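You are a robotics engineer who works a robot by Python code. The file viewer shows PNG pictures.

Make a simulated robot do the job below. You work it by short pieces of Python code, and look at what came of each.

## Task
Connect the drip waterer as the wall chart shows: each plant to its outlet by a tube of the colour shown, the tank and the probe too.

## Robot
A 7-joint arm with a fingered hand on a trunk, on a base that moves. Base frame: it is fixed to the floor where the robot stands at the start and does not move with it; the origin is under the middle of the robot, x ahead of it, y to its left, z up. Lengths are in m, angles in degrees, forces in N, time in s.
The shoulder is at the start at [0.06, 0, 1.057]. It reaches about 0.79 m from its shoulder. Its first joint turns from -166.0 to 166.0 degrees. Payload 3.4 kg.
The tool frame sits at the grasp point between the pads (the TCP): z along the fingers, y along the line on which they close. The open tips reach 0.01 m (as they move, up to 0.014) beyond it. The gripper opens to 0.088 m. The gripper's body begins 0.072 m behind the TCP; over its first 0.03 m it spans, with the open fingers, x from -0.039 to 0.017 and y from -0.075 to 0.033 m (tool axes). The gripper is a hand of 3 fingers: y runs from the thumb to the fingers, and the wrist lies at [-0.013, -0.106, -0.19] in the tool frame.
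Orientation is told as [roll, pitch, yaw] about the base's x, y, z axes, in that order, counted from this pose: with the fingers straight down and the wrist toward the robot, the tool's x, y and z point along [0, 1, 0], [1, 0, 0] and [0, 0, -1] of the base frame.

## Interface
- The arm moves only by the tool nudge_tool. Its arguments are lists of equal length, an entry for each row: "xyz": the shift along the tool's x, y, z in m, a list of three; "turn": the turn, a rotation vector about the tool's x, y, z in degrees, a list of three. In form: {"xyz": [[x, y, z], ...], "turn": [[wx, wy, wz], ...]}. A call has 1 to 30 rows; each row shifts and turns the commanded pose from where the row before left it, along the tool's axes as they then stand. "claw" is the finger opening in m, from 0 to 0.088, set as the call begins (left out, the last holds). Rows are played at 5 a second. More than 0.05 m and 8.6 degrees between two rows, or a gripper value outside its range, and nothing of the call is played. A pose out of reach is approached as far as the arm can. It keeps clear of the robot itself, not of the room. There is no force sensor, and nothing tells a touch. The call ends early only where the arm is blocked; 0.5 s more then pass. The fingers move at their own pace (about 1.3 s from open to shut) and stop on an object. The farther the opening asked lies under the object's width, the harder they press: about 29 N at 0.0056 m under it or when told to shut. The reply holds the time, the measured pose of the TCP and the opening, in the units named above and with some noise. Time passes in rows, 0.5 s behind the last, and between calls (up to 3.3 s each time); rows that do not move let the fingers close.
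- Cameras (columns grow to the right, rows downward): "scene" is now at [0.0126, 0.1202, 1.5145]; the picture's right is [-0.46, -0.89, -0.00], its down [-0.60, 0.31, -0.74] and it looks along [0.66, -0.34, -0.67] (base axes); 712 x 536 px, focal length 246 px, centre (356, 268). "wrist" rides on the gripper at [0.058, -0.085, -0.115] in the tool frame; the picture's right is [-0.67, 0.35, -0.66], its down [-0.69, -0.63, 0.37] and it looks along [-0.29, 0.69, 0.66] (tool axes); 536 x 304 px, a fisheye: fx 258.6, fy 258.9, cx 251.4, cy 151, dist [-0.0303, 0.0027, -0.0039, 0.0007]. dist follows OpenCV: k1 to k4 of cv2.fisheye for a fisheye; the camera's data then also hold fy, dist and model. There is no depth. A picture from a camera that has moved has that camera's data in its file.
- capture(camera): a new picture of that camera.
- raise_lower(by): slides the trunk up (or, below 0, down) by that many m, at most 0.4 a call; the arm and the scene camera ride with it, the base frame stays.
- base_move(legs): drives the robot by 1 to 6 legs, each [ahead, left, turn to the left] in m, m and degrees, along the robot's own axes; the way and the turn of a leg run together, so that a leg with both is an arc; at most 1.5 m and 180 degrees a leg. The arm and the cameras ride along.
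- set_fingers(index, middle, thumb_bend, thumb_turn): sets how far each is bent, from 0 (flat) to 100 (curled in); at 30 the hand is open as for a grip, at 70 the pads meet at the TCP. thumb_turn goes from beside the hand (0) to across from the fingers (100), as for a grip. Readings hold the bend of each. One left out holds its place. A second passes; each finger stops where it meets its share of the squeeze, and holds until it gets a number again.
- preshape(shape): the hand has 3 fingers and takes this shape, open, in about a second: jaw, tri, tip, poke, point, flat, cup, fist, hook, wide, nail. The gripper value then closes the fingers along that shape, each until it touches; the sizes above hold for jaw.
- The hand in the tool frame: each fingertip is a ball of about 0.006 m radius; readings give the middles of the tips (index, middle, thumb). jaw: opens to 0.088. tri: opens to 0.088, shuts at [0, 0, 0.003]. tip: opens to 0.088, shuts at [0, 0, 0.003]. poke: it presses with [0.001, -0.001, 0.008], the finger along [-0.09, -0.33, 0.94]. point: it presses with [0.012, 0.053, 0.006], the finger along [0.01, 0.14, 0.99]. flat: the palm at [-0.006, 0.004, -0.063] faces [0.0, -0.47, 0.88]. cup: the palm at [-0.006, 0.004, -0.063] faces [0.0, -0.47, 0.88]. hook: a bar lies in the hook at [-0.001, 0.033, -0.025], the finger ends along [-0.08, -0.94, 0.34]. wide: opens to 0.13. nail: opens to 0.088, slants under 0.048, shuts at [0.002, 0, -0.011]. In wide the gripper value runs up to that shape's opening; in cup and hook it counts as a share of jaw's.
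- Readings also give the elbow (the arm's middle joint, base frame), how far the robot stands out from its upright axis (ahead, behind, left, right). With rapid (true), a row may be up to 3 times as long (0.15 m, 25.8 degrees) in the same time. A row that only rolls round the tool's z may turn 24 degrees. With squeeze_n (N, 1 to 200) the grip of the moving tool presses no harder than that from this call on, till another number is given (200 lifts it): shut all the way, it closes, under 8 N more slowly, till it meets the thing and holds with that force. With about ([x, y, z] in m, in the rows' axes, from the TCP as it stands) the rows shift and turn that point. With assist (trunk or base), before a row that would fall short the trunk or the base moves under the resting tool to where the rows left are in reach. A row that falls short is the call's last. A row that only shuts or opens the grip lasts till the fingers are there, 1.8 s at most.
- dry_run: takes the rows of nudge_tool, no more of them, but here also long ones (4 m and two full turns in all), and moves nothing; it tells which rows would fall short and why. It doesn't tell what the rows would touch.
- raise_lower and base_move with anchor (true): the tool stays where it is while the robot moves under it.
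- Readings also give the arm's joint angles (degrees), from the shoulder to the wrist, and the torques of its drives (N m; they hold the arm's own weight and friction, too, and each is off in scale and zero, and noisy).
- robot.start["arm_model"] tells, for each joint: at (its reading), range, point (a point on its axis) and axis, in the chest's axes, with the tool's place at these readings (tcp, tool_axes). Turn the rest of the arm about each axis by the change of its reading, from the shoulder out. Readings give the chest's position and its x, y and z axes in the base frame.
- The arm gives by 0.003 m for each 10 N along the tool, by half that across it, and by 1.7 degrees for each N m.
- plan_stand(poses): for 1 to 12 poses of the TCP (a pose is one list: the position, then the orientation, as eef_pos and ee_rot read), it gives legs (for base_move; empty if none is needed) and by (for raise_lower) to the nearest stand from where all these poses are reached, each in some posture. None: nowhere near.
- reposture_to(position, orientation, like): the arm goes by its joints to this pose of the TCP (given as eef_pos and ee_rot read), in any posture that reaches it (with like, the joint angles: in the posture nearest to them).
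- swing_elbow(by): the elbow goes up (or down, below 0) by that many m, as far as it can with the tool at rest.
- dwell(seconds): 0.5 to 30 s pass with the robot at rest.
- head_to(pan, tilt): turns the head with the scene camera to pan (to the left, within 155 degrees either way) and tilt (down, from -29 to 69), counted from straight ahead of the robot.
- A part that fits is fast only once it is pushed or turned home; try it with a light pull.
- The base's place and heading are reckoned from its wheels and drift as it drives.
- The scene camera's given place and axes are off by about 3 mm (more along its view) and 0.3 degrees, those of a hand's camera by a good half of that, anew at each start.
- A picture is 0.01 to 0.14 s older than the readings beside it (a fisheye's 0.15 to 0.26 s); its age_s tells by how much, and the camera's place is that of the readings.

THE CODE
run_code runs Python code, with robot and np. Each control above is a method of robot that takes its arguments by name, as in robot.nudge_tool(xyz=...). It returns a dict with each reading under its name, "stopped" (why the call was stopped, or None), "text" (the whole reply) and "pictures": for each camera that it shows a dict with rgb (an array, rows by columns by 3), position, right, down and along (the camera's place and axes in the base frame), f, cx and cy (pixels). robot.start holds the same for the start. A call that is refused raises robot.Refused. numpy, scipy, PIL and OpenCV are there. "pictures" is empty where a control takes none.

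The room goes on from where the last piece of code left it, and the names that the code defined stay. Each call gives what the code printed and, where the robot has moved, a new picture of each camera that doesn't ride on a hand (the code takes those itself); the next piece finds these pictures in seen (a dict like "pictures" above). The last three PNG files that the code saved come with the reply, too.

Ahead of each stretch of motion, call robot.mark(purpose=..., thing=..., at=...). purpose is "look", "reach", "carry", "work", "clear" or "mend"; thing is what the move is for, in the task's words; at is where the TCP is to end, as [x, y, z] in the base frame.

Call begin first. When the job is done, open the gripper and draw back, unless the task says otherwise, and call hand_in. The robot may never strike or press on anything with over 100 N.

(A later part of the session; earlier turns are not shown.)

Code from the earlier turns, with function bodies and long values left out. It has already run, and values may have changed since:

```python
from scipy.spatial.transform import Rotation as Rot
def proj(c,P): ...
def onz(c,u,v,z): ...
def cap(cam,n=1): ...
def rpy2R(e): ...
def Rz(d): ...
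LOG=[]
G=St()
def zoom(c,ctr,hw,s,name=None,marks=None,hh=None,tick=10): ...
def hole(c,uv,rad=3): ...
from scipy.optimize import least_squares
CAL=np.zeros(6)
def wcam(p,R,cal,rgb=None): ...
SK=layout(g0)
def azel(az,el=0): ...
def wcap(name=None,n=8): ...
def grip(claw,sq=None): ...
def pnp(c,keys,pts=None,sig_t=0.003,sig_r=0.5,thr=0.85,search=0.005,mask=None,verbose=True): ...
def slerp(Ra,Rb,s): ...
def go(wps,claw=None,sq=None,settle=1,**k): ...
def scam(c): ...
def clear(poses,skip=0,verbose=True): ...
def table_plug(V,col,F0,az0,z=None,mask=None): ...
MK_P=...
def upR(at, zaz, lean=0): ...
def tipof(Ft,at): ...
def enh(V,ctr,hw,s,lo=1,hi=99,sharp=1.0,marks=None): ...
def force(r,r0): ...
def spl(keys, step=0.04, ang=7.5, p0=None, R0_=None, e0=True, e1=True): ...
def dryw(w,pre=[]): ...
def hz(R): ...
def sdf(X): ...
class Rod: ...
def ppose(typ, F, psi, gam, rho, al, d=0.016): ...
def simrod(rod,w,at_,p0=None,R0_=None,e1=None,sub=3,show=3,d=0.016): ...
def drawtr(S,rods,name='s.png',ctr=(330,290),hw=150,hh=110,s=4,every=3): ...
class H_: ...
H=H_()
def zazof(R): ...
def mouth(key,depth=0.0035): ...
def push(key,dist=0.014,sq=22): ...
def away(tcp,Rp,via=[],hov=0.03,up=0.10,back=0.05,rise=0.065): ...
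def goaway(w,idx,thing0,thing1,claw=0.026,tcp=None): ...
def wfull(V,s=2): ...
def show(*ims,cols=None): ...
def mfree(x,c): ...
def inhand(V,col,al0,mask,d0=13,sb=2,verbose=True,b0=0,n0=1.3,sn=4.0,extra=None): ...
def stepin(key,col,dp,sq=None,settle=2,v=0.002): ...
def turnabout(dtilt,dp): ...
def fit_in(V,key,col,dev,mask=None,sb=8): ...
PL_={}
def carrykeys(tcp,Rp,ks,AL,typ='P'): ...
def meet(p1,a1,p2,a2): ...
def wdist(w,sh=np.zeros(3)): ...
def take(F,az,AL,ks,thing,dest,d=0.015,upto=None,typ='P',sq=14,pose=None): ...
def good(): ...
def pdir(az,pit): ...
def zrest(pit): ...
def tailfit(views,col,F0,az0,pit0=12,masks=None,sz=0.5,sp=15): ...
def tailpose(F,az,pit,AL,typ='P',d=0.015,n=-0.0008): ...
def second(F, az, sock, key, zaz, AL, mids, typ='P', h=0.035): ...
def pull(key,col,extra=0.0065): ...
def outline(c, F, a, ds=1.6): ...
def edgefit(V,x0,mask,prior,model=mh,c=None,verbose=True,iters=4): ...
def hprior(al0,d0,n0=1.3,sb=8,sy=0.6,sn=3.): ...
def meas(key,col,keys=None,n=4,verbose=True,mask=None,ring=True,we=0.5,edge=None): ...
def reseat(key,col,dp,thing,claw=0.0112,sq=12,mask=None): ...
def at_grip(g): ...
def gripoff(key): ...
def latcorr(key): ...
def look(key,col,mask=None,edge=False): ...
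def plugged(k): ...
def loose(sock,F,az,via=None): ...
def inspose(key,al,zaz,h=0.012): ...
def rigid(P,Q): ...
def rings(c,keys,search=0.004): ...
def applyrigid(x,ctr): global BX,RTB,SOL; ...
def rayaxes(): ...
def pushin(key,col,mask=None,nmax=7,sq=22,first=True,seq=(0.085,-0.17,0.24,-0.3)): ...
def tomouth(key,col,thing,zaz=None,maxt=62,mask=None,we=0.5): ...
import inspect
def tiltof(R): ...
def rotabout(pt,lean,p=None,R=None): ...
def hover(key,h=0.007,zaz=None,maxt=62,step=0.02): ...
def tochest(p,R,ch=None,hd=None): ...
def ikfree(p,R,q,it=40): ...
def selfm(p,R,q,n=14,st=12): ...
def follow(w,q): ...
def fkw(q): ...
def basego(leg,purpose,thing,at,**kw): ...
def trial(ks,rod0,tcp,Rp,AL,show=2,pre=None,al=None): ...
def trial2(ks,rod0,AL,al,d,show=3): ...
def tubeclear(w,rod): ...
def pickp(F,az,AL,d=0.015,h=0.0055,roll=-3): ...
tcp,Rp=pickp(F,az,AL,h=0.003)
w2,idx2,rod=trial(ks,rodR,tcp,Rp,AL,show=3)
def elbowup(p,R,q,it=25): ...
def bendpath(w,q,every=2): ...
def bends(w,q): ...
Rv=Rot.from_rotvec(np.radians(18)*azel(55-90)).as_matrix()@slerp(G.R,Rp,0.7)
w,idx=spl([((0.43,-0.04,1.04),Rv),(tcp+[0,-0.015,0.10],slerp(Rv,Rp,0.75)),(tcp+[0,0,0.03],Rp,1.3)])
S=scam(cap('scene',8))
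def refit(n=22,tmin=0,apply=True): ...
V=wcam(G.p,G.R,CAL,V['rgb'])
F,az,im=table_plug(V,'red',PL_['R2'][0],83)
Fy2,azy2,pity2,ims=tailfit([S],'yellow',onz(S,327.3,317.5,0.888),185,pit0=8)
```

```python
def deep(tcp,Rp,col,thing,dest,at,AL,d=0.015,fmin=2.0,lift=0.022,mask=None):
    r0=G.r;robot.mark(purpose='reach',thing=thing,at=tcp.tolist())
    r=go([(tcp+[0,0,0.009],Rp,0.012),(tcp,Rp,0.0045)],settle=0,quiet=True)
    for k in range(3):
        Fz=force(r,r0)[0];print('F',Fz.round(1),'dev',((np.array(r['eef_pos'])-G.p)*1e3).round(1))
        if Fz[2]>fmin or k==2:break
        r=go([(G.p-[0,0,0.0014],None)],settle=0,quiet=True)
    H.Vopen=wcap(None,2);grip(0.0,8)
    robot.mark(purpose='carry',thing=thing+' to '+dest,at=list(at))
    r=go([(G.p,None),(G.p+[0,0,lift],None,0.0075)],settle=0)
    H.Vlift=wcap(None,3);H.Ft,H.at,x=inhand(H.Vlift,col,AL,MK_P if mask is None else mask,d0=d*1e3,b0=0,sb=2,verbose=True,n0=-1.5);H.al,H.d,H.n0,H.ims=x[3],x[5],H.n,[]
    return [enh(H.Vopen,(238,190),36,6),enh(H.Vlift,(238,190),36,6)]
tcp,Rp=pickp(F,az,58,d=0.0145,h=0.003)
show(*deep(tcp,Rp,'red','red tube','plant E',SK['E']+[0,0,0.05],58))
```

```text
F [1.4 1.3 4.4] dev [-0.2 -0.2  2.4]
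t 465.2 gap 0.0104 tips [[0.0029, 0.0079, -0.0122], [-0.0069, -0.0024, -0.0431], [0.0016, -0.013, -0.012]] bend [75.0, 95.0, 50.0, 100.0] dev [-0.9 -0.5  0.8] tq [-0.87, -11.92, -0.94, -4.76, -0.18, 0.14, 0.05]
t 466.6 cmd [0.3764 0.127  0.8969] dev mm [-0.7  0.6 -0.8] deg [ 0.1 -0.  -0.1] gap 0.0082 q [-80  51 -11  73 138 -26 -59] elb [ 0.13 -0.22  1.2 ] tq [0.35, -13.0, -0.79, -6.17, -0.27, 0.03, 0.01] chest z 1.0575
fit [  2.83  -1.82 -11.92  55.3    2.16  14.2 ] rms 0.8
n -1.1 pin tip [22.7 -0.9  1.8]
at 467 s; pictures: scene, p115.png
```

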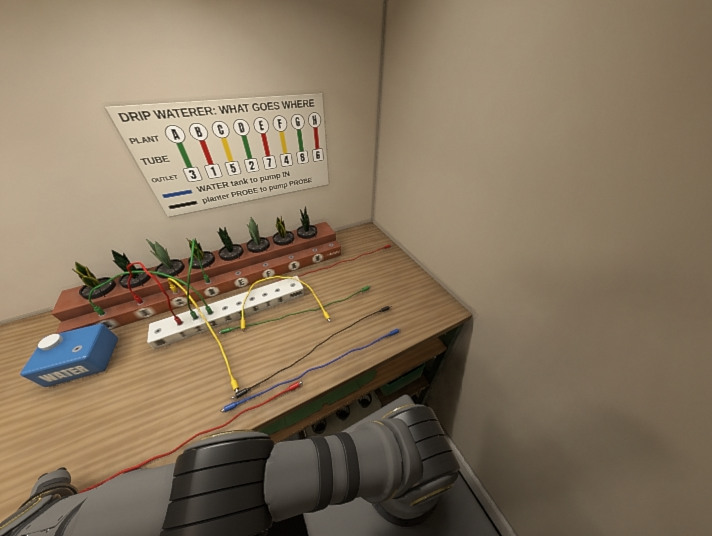

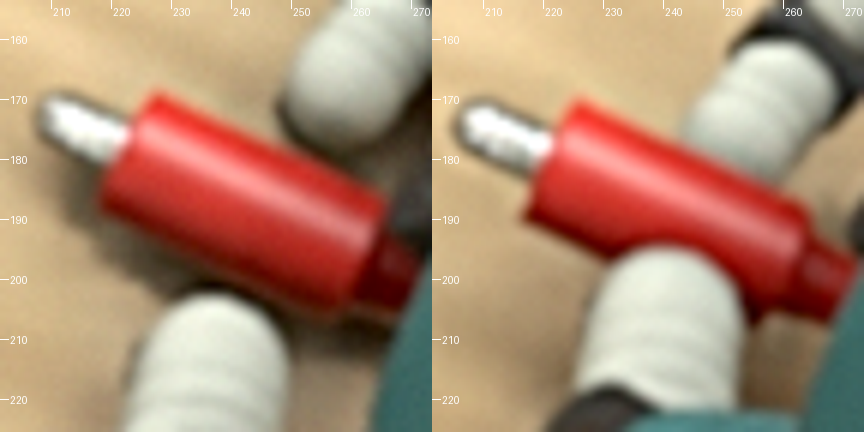

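```python
ks=[((0.43,0.115,1.0),78,-24,35),((0.50,0.035,1.11),66,-24,82),((0.55,-0.12,1.215),48,-12,95),((0.575,-0.30,1.275),34,8,102),((0.60,-0.42,1.255),30,32,106),((0.69,-0.395,1.125),24,60,114),(SK['E']+[-0.003,0,.04],20,87,121)]
w2,idx2=spl([ppose('P',k[0],*k[1:4],58,d=0.0145) for k in ks]);d=dryw(w2)
def chkgrip(col,n=3,mask=None):
    V=wcap(None,n);H.Ft,H.at,x=inhand(V,col,H.al,MK_P if mask is None else mask,d0=H.d,b0=0,sb=2,verbose=False,n0=H.n0);H.al,H.d,H.n0=x[3],x[5],H.n;H.V=V;print('al %.1f be %.1f d %.1f n %.1f gap'%(x[3],x[4],x[5],H.n),G.r['finger_gap']);return enh(V,(238,190),36,6)
if not d.get('would fall short'):
    r=go(w2[:idx2[0]],claw=0.0,sq=22,settle=0,ang=8.5);show(chkgrip('red'))
```

```text
37 rows (every 2): every row is in reach

t 469.5 cmd [0.4363 0.106  0.9916] dev mm [-1.3 -0.1  1. ] deg [ 0.1 -0.1  0. ] gap 0.007 q [-100   59  -37   80   84  -45   13] elb [ 0.07 -0.19  1.16] tq [0.33, -11.6, -3.62, -4.82, -0.33, -0.45, 0.03] chest z 1.0572
al 55.7 be 1.5 d 13.9 n -1.3 gap 0.007
at 469 s; pictures: scene, p116.png
```

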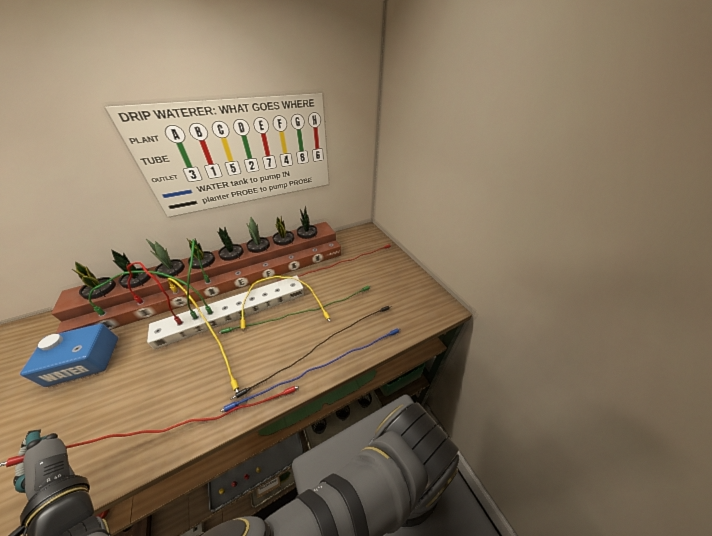

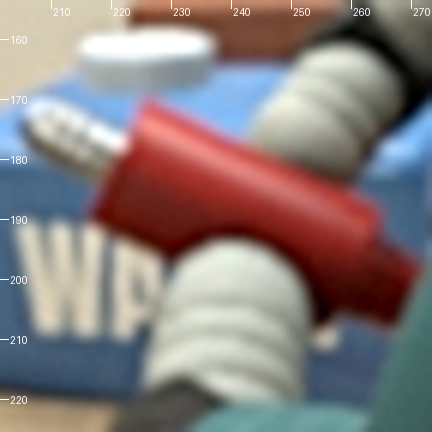

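```python
r=go(w2[idx2[0]:idx2[4]],settle=0,ang=8.5);im=chkgrip('red');show(wfull(H.V),im)
```

```text
t 474.5 cmd [ 0.6064 -0.4297  1.257 ] dev mm [-0.4 -1.5  2.3] deg [ 0.1 -0.1 -0.1] gap 0.0069 q [-87  36 -94 114   3 -48  -6] elb [ 0.12 -0.29  1.27] tq [-0.32, -4.76, -4.44, -5.25, 0.37, -0.5, 0.02] chest z 1.0568
al 60.6 be 2.5 d 15.3 n -0.2 gap 0.0069
at 475 s; pictures: scene, p117.png
```

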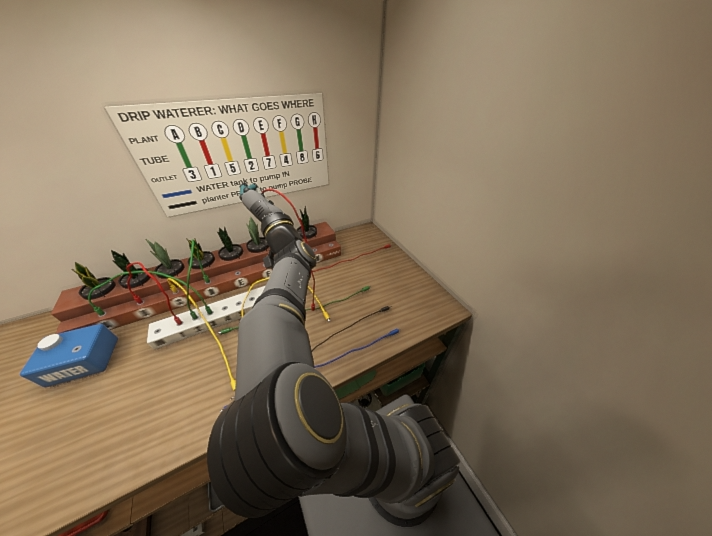

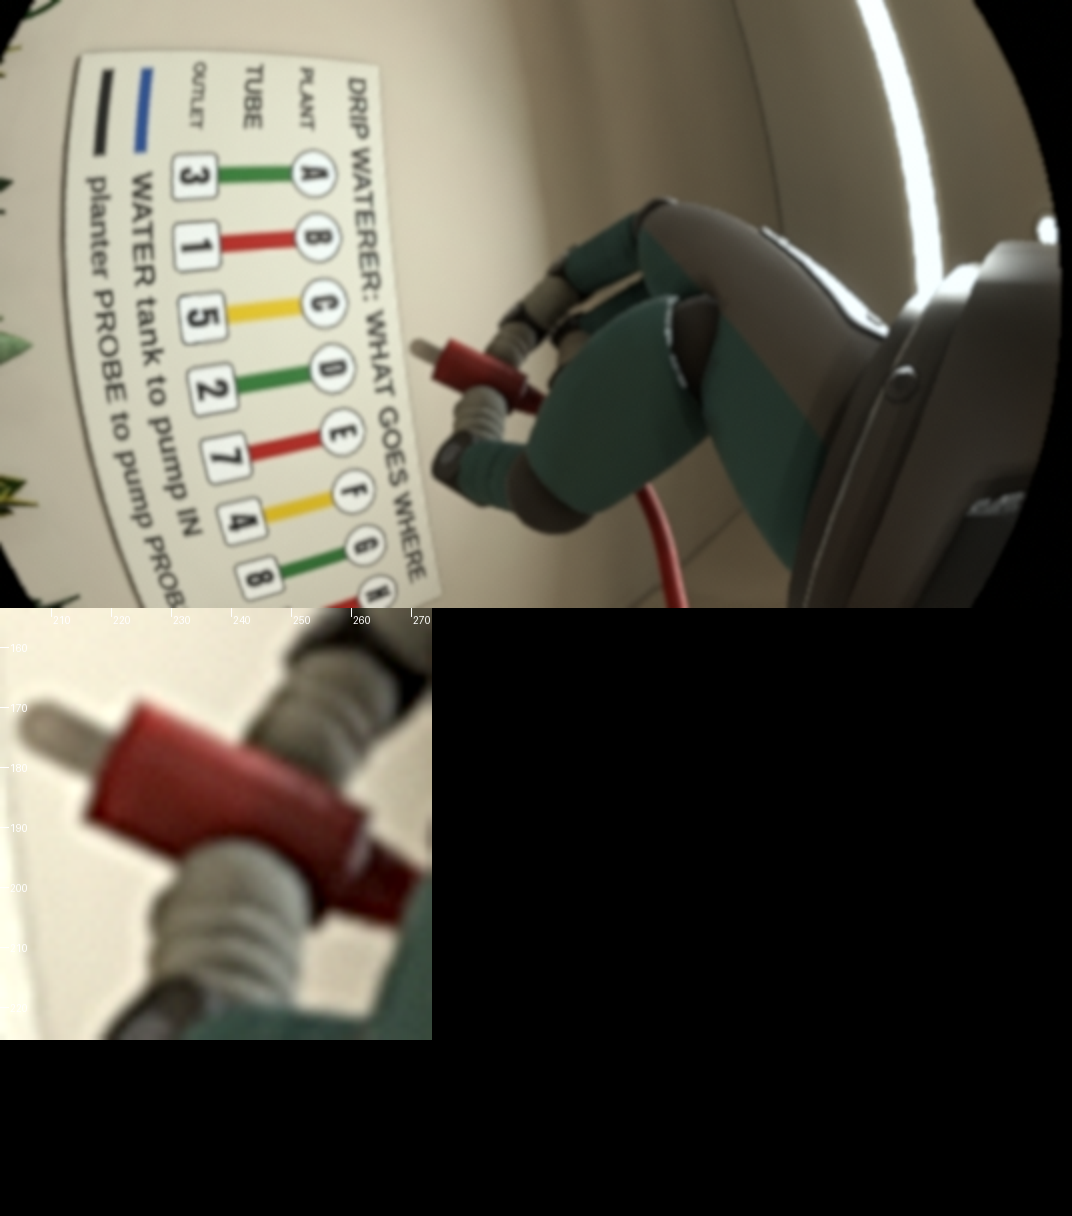

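```python
r=go(w2[idx2[4]:],settle=2,ang=8.5)
H.devp=None;meas('E','red',n=6);show(wfull(H.V),*H.ims)
```

```text
t 480.7 cmd [ 0.7789 -0.3287  0.9823] dev mm [-1.  -1.7 -0.1] deg [-0.   0.1 -0.2] gap 0.0066 q [-25  58 -12  53 -59   4   3] elb [ 0.29 -0.36  1.16] tq [-0.02, -14.23, -0.9, -6.27, 0.02, -0.27, 0.04] chest z 1.0568
pnp ['E'] dev mm/deg [ 0.09 -0.45  0.3  -0.04 -0.01  0.  ] rms px 0.0
al 64.0 be -1.4 d 16.4 n -0.9 edge al 56 be 3 dr 2.7 dev [-0.4 -1.3  0.3] tip-socket [-5.5  1.  29.3] pin [ 0.03  0.05 -1.  ]
at 481 s; pictures: scene, p118.png
```

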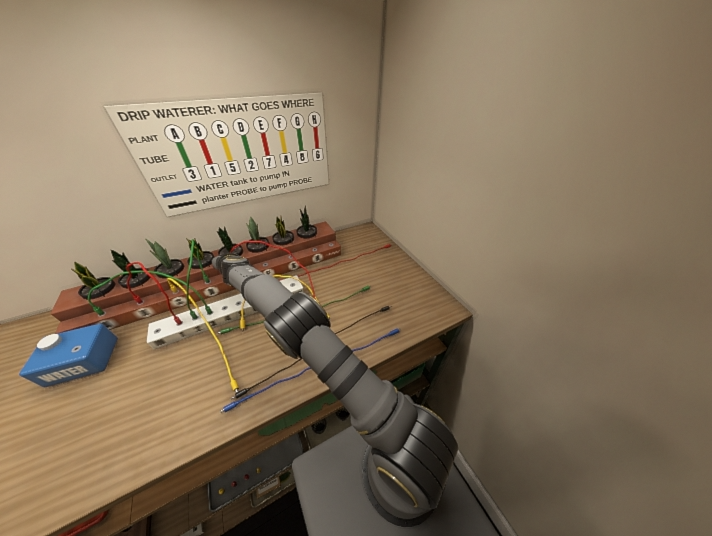

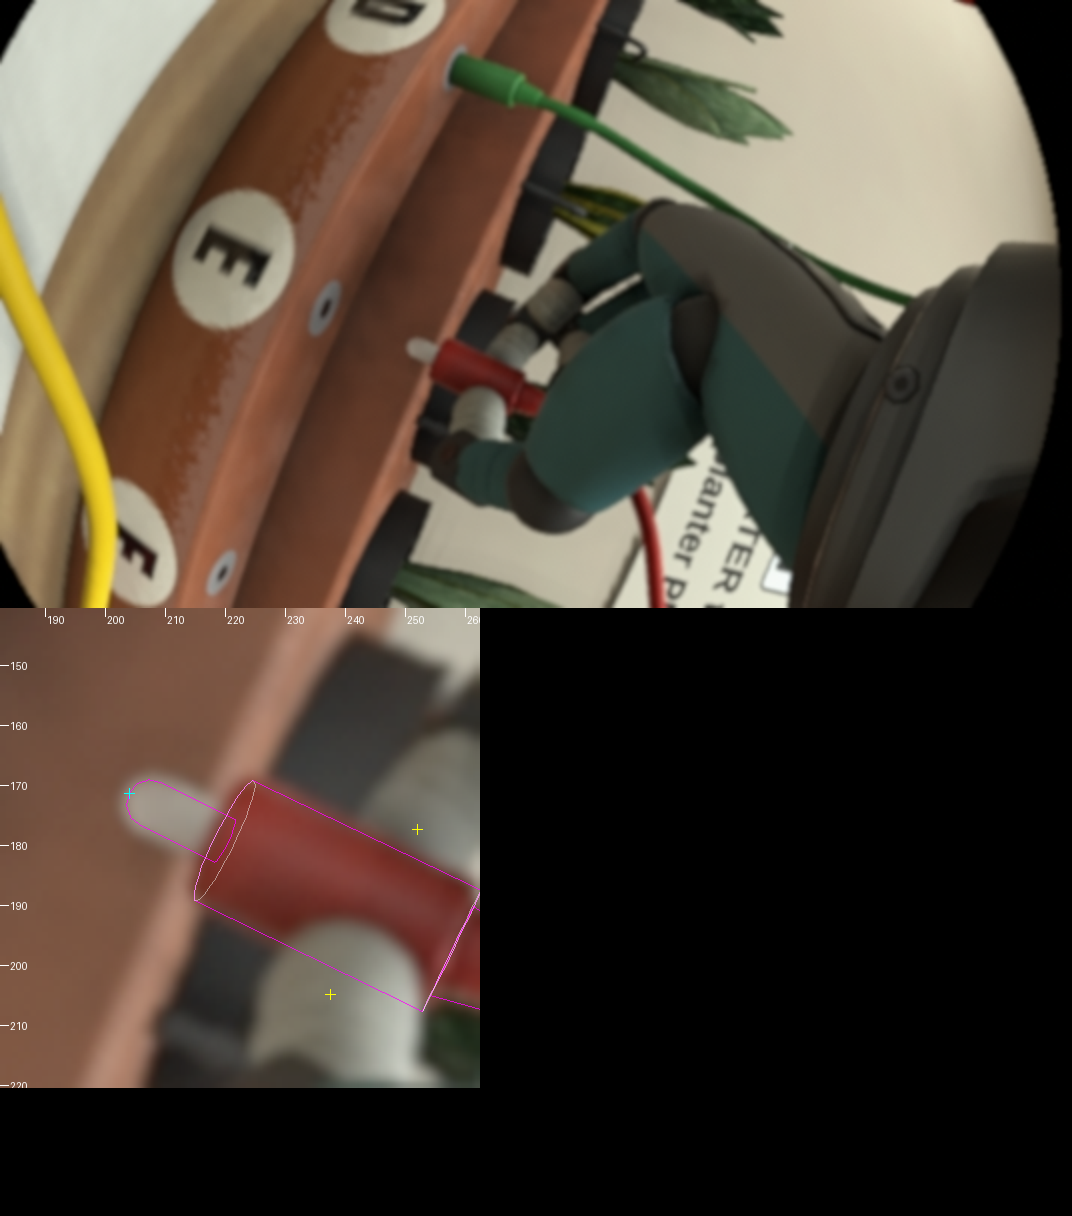

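```python
print('F ring pred',proj(H.c,SK['F']).round(1),hole(H.c,(111,286)),'D',proj(H.c,SK['D']).round(1))
def hover(key,h=0.007,zaz=None,maxt=62,step=0.02):
    al=abs(np.degrees(np.arctan2(H.at[0],H.at[2])))
    R=upR(H.at,zazof(G.R) if zaz is None else zaz,max(0,al-maxt));p=SK[key]+[0,0,h]-R@tipof(H.Ft,H.at)-H.dev;H.maxt=maxt
    mid=p+[0,0,max(0,(G.p[2]-p[2])*0.4)];w,_=spl([(mid,slerp(G.R,R,0.9)),(p,R,1.5)],step=step,ang=6)
    clear(w[-1:]);return go(w,ang=8.5,settle=2)
hover('E',maxt=59);meas('E','red',n=6);show(H.ims[-1],enh(H.V,proj(H.V,H.V['tp']+H.V['tR']@H.Ft),30,9),wfull(H.V,1))
```

```text
F ring pred [110.2 286.3] [110.8816 286.1218] D [226.9  33.8]
clearance mm (row, ball): {'upper': (1, 0, 2), 'plants': (15, 0, 2)}
t 481.9 cmd [ 0.7855 -0.3285  0.9597] dev mm [-0.6 -0.9 -0.9] deg [ 0.1 -0.2 -0.1] gap 0.0066 q [-19  63   1  48 -60   8  -8] elb [ 0.3  -0.38  1.15] tq [-0.38, -14.71, -0.04, -6.38, -0.18, -0.33, 0.06] chest z 1.0568
pnp [] dev mm/deg [0. 0. 0. 0. 0. 0.] rms px None
pnp [] dev mm/deg [0. 0. 0. 0. 0. 0.] rms px None
al 62.0 be 0.8 d 16.5 n -0.4 edge al 56 be 3 dr 2.7 dev [-0.4 -1.3  0.3] tip-socket [ 1.6 -0.1  6.4] pin [ 0.02  0.02 -1.  ]
at 482 s; pictures: scene, p119.png
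```

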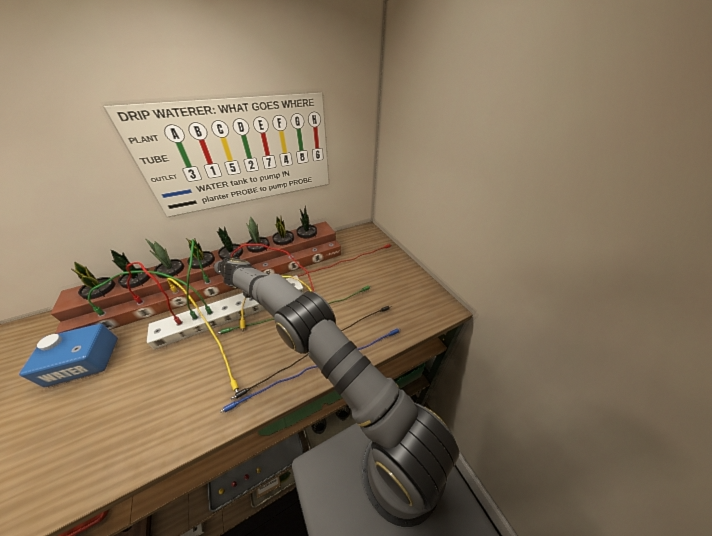

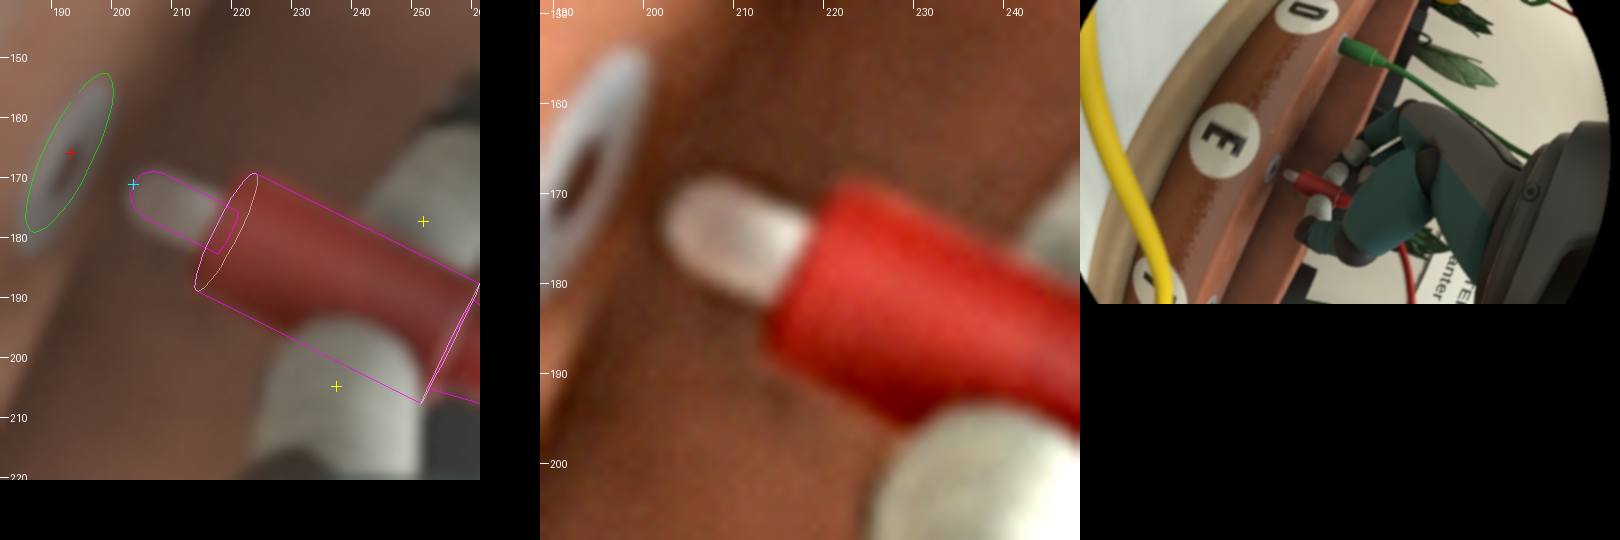

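```python
_pnp=pnp
def holepnp(c,keys,sig_t=0.0015,sig_r=0.4,rad=4):
    ob=[]
    for k in keys:
        uv=proj(c,SK[k])
        if 8<uv[0]<528 and 8<uv[1]<296:
            q=hole(c,hole(c,uv,rad),3)
            if np.linalg.norm(q-uv)<6:ob.append((k,q))
    cam=lambda e:wcam(c['tp']+e[:3]*1e-3,Rot.from_rotvec(np.radians(e[3:])).as_matrix()@c['tR'],CAL,c['rgb'])
    s=least_squares(lambda e:np.concatenate([(proj(cam(e),SK[k])-uv)/0.3 for k,uv in ob]+[e[:3]*1e-3/sig_t,e[3:]/sig_r]),np.zeros(6),loss='soft_l1')
    print('holes',[(k,q.round(1).tolist()) for k,q in ob],s.x.round(2));return cam(s.x)
c=holepnp(H.c,['E']);H.c=c;H.e=c['tp']+c['tR']@tipof(H.Ft,H.at)-SK['E'];H.dev=c['tp']-G.p;print(H.e*1e3)
def mouth(key,depth=0.003,yaw=0):
    e=H.e;pt=G.p+G.R@tipof(H.Ft,H.at);Q=Rz(yaw);p0=pt+Q@(G.p-pt);R=Q@G.R
    p1=p0-[e[0],e[1],0]+[0,0,-max(0,e[2]-0.002)];p2=p0-e+[0,0,-depth];H.r0=G.r
    r=go([(p1,R,0.008),(p2,R,0.003)],settle=1);print('F',force(r,H.r0)[0].round(1));return r
robot.mark(purpose='work',thing='red tube into plant E',at=(G.p+[-0.002,0,-0.017]).tolist())
H.e=H.e-[0.0004,0,0];mouth('E',0.003,yaw=4);meas('E','red',ring=False,edge=True);show(H.ims[-1],enh(H.V,proj(H.V,H.V['tp']+H.V['tR']@H.Ft),24,10))
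```

```text
holes [('E', [193.1, 168.9])] [-0.11  1.48 -0.58  0.03 -0.   -0.01]
[1.4709 1.4387 5.8452]
t 483.2 cmd [ 0.7848 -0.3292  0.9509] dev mm [-1.5 -1.   1.8] deg [-0.  -0.1  0.1] gap 0.0067 q [-15  62   6  50 -60   4 -14] elb [ 0.3  -0.39  1.15] tq [0.55, -13.63, 0.46, -5.49, 0.01, -0.15, 0.02] chest z 1.0568
F [0.3 0.3 1.5]
al 63.3 be 0.2 d 16.1 n -1.1 edge al 59 be 5 dr 3.4 dev [0. 0. 0.] tip-socket [-0.1  1.2 -2.1] pin [-0.01  0.05 -1.  ]
at 483 s; pictures: scene, p120.png
```

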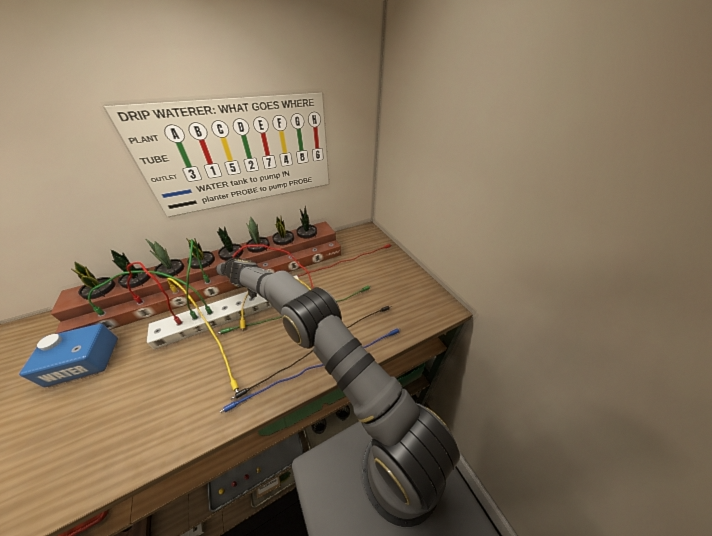

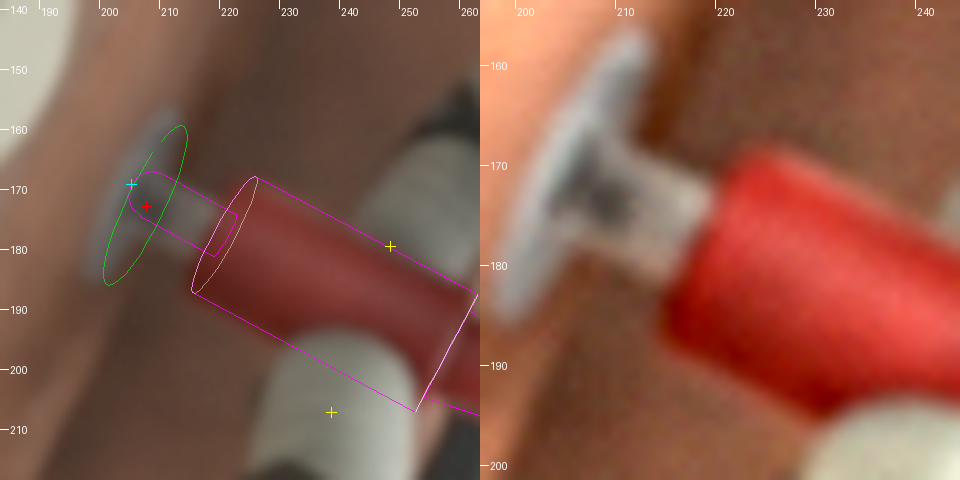

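```python
src=inspect.getsource(pushin).replace('not -4<H.n<8','not -5.5<H.n<8');exec(src)
ok=pushin('E','red',nmax=4); show(*H.ims)
```

```text
lean [ 0.01 -0.05] dz 5.0 t 484.6 F [-0.8  0.8  7.1] al 59 d 15.1 n -1.4 gap 0.0068 pin [-0.02 -0.05] grip [ 0.9 -1.5 21.7] depth 4.6
lean [-0.    0.04] dz 2.5 t 485.4 F [-0.9  0.2  9.5] al 56 d 14.3 n -2.0 gap 0.0068 pin [ 0.01 -0.03] grip [ 1.3 -1.9 19.8] depth 5.3
lean [-0.    0.03] dz 4.3 t 486.2 F [-0.1 -0.  12.9] al 54 d 13.4 n -2.5 gap 0.0071 pin [ 0.04 -0.04] grip [ 1.  -1.7 16.7] depth 7.2
lean [-0.  0.] dz 2.8 t 487.0 F [-1.7 -0.5 10.8] al 52 d 12.6 n -2.3 gap 0.0071 pin [ 0.07 -0.05] grip [ 0.8 -2.6 12.4] depth 10.1
STOP
at 487 s; pictures: scene, p121.png
```

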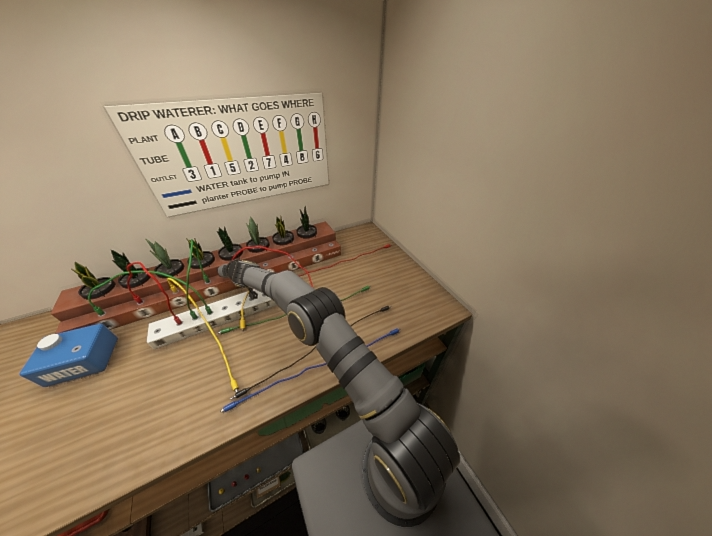

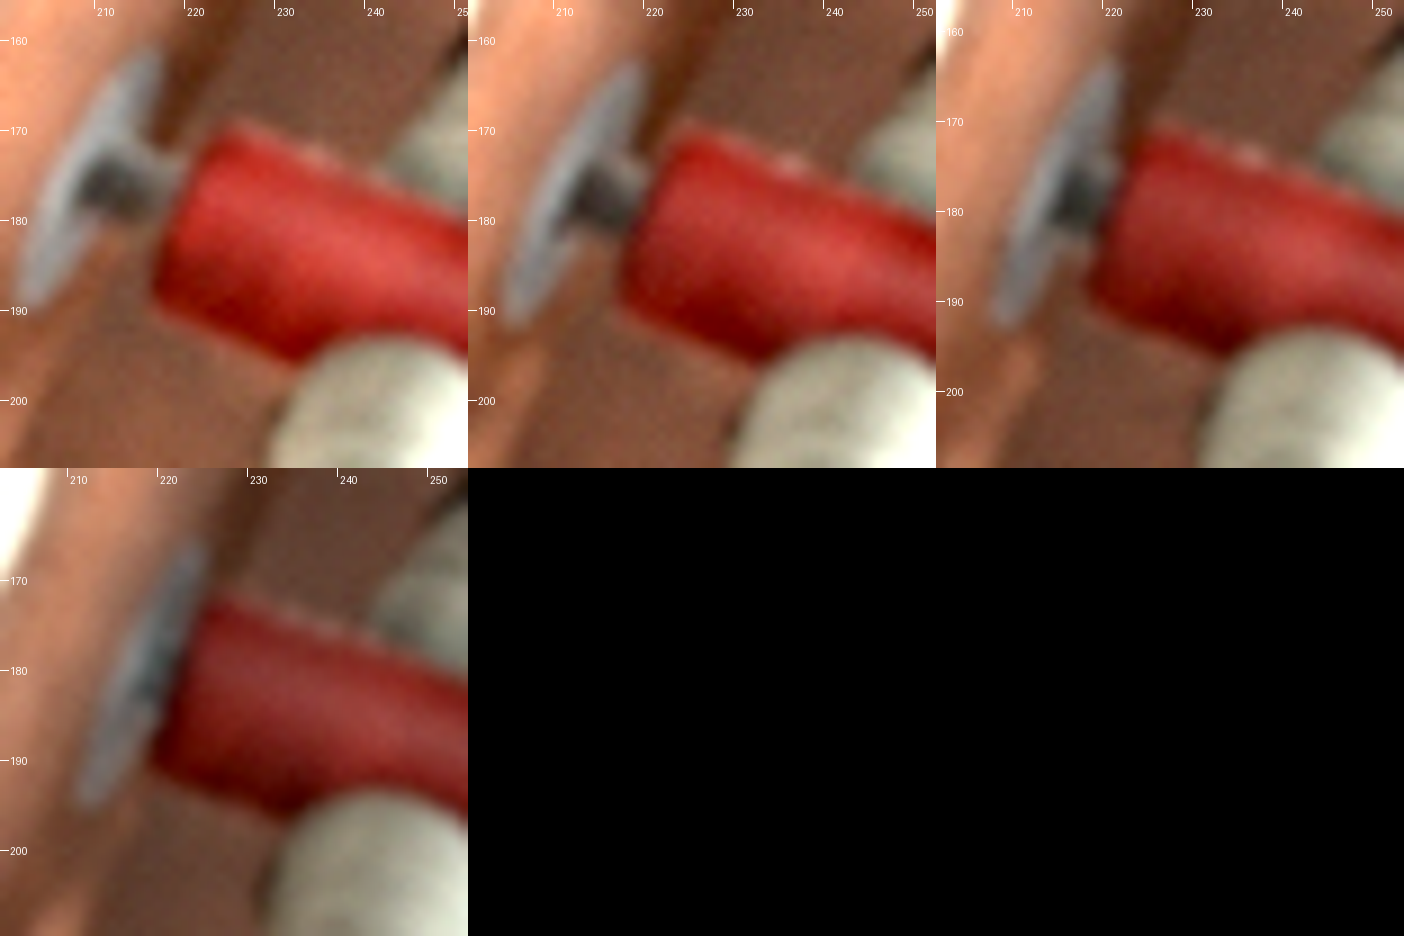

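```python
H.ims=[];r=go([(G.p-[0,0,0.0038],None,0.002)],settle=1,quiet=True);look('E','red')
if H.F[2]>12.5:
    r=pull('E','red',extra=0.0065);print((np.array(r['eef_pos'])-G.p)*1e3)
show(*H.ims)
```

```text
t 487.7 F [-0.7 -1.  17.1] al 49 d 11.8 n -2.6 gap 0.0071 pin [ 0.12 -0.05] grip [ 0.9 -1.2 11.8] depth 10.4
pull F [ 2.3 -0.3 -5.9]
[ 1.2864 -0.7005 -1.2419]
at 489 s; pictures: scene, p122.png
```

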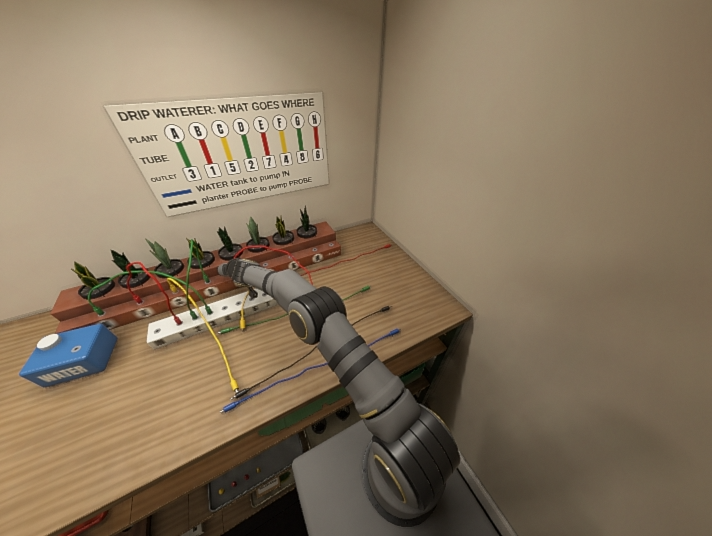

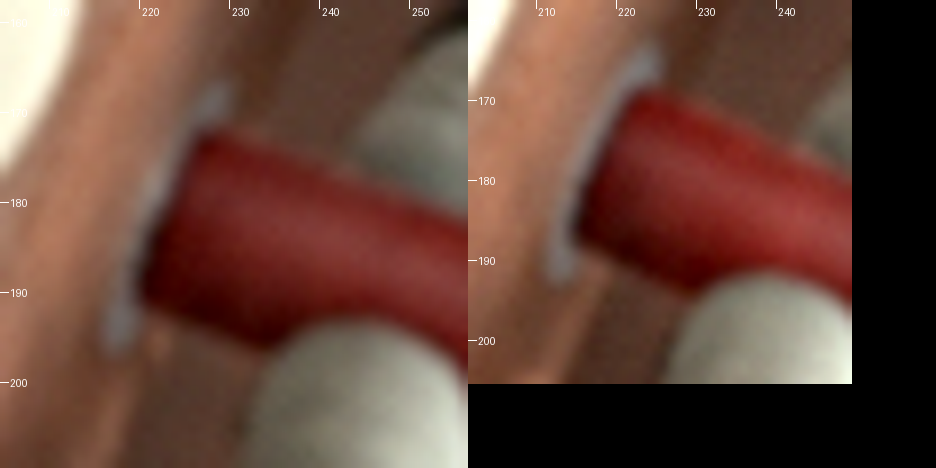

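```python
plugged('E');S=scam(cap('scene',8));show(zoom(S,(290,290),80,8,hh=65,tick=10))
```

```text
at 489 s; pictures: p123.png
```

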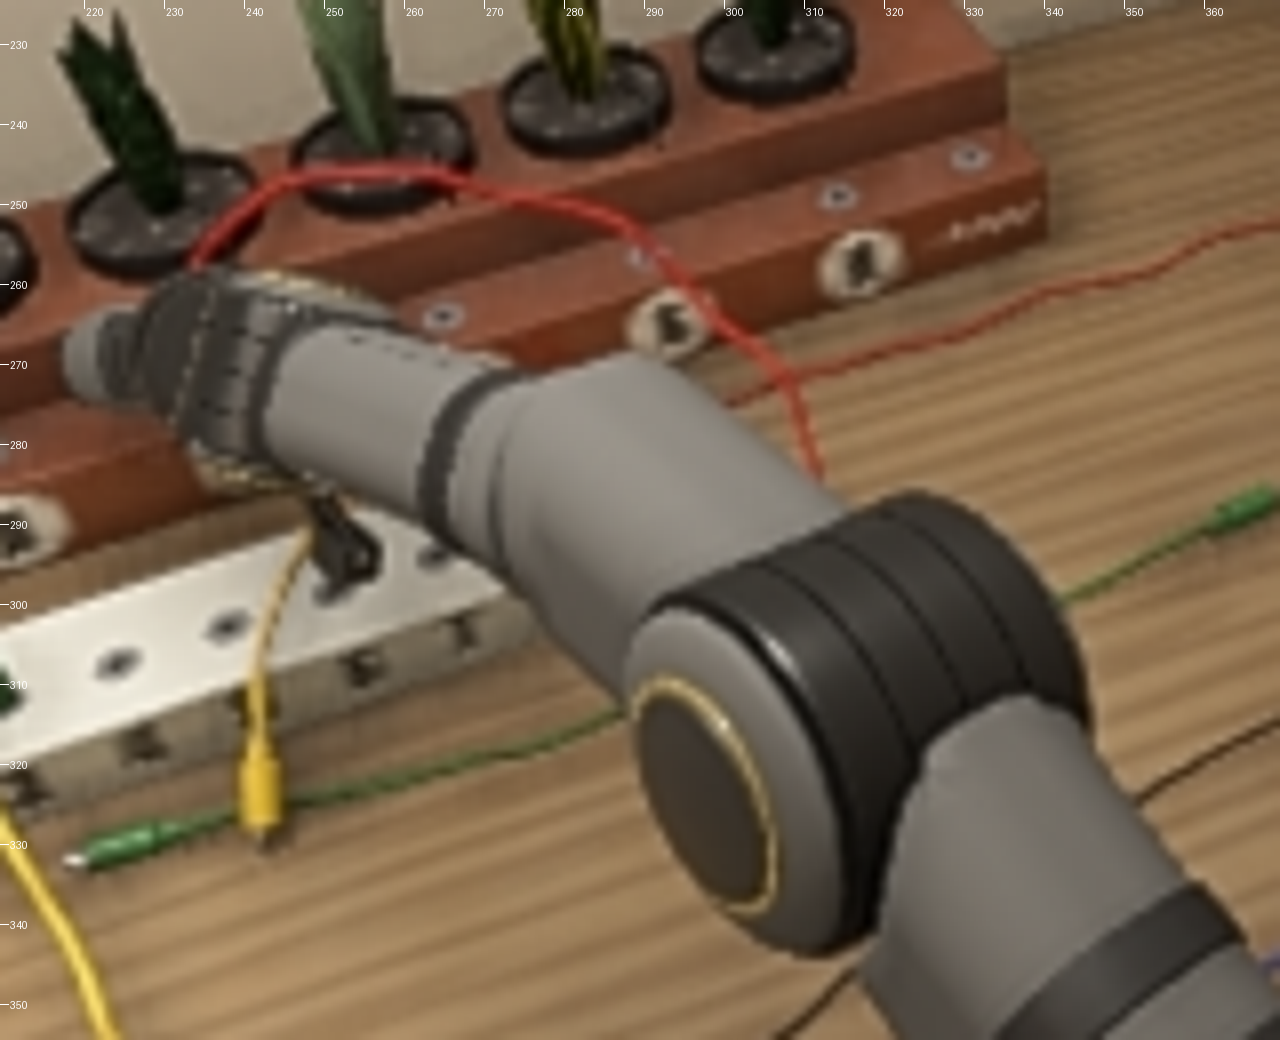

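```python
F,az=PL_['Yr'];tcp,Rp=tailpose(F,az,12,56)
b=hz(G.R);keys=[(G.p-b*0.02+[0,0,0.018],None,2),(G.p-b*0.06+[0,0,0.075],slerp(G.R,Rp,0.06)),((0.60,-0.38,1.10),slerp(G.R,Rp,0.45)),(tcp+[0,0,0.13],Rp)]
w,idx=spl(keys);dryw(w+[(tcp,Rp)]);clear(w[1:]);print(wdist(w+[(tcp,Rp)]).round(2));B=bends(w+[(tcp,Rp)],G.r['joint angles']);print(B[::2].round(0))
```

```text
16 rows (every 1): every row is in reach

clearance mm (row, ball): {'plugE': (10, 0, 0)}
[0.54 0.53 0.52 0.52 0.51 0.5  0.51 0.51 0.52 0.52 0.53 0.54 0.54 0.55 0.55 0.54]
[[  2.  -2. -15.  60.   6.  53. -56.   3. -16.]
 [  5.  -5. -15.  49.   9.  63. -45.   8. -27.]
 [ 21.  -0. -10.  36.  12.  70.  -1.  21. -68.]
 [ 43.  19.  -7.  27.   4.  70.  24.  47. -87.]
 [ 60.  33.  -1.  27.   3.  65.  29.  69. -90.]
 [ 74.  45.   5.  32.   3.  59.  31.  87. -92.]
 [ 87.  53.  10.  42.   2.  53.  31. 102. -95.]
 [ 97.  55.  12.  53.   2.  45.  30. 112. -97.]]
at 489 s; pictures: scene
```

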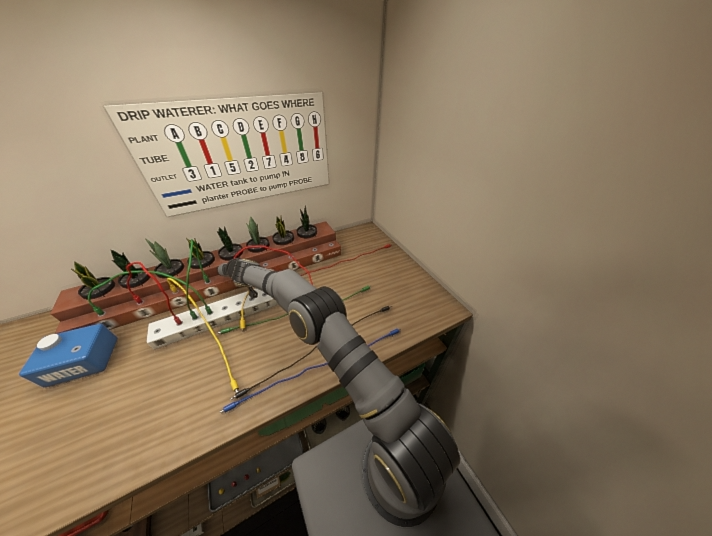

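```python
w,idx=spl(keys[:3]+[(tcp+[0,0,0.115],slerp(G.R,Rp,0.95))])
r=goaway(w,idx,'red tube in plant E','yellow tube for plant F',claw=0.024,tcp=tcp) if False else None
def leave(w,idx,thing0,thing1,tcp,claw=0.024,settle=1):
    robot.mark(purpose='clear',thing=thing0,at=w[idx[1]-1][0].tolist())
    go([(G.p,None)]+w[:idx[1]],claw=claw,sq=8,settle=0,ang=8.5,quiet=True);H.Vrel=wcap(None,2)
    robot.mark(purpose='reach',thing=thing1,at=np.array(tcp).tolist());return go(w[idx[1]:],settle=settle,ang=8.5)
r=leave(w,idx,'red tube in plant E','yellow tube for plant F',tcp)
V=wcap();S=scam(cap('scene',8));show(wfull(H.Vrel),wfull(V));show(zoom(S,(290,300),90,7,hh=70,tick=10))
```

```text
t 495.0 cmd [ 0.4875 -0.4986  0.9944] dev mm [-0.3  0.9  0.2] deg [-0.1  0.1  0.2] gap 0.0235 q [ 38  63  64  54 -16 102 -78] elb [ 0.24 -0.58  1.17] tq [0.04, -12.07, 4.6, -3.36, 0.6, 0.05, 0.03] chest z 1.0579
at 495 s; pictures: scene, p124.png, p125.png
```

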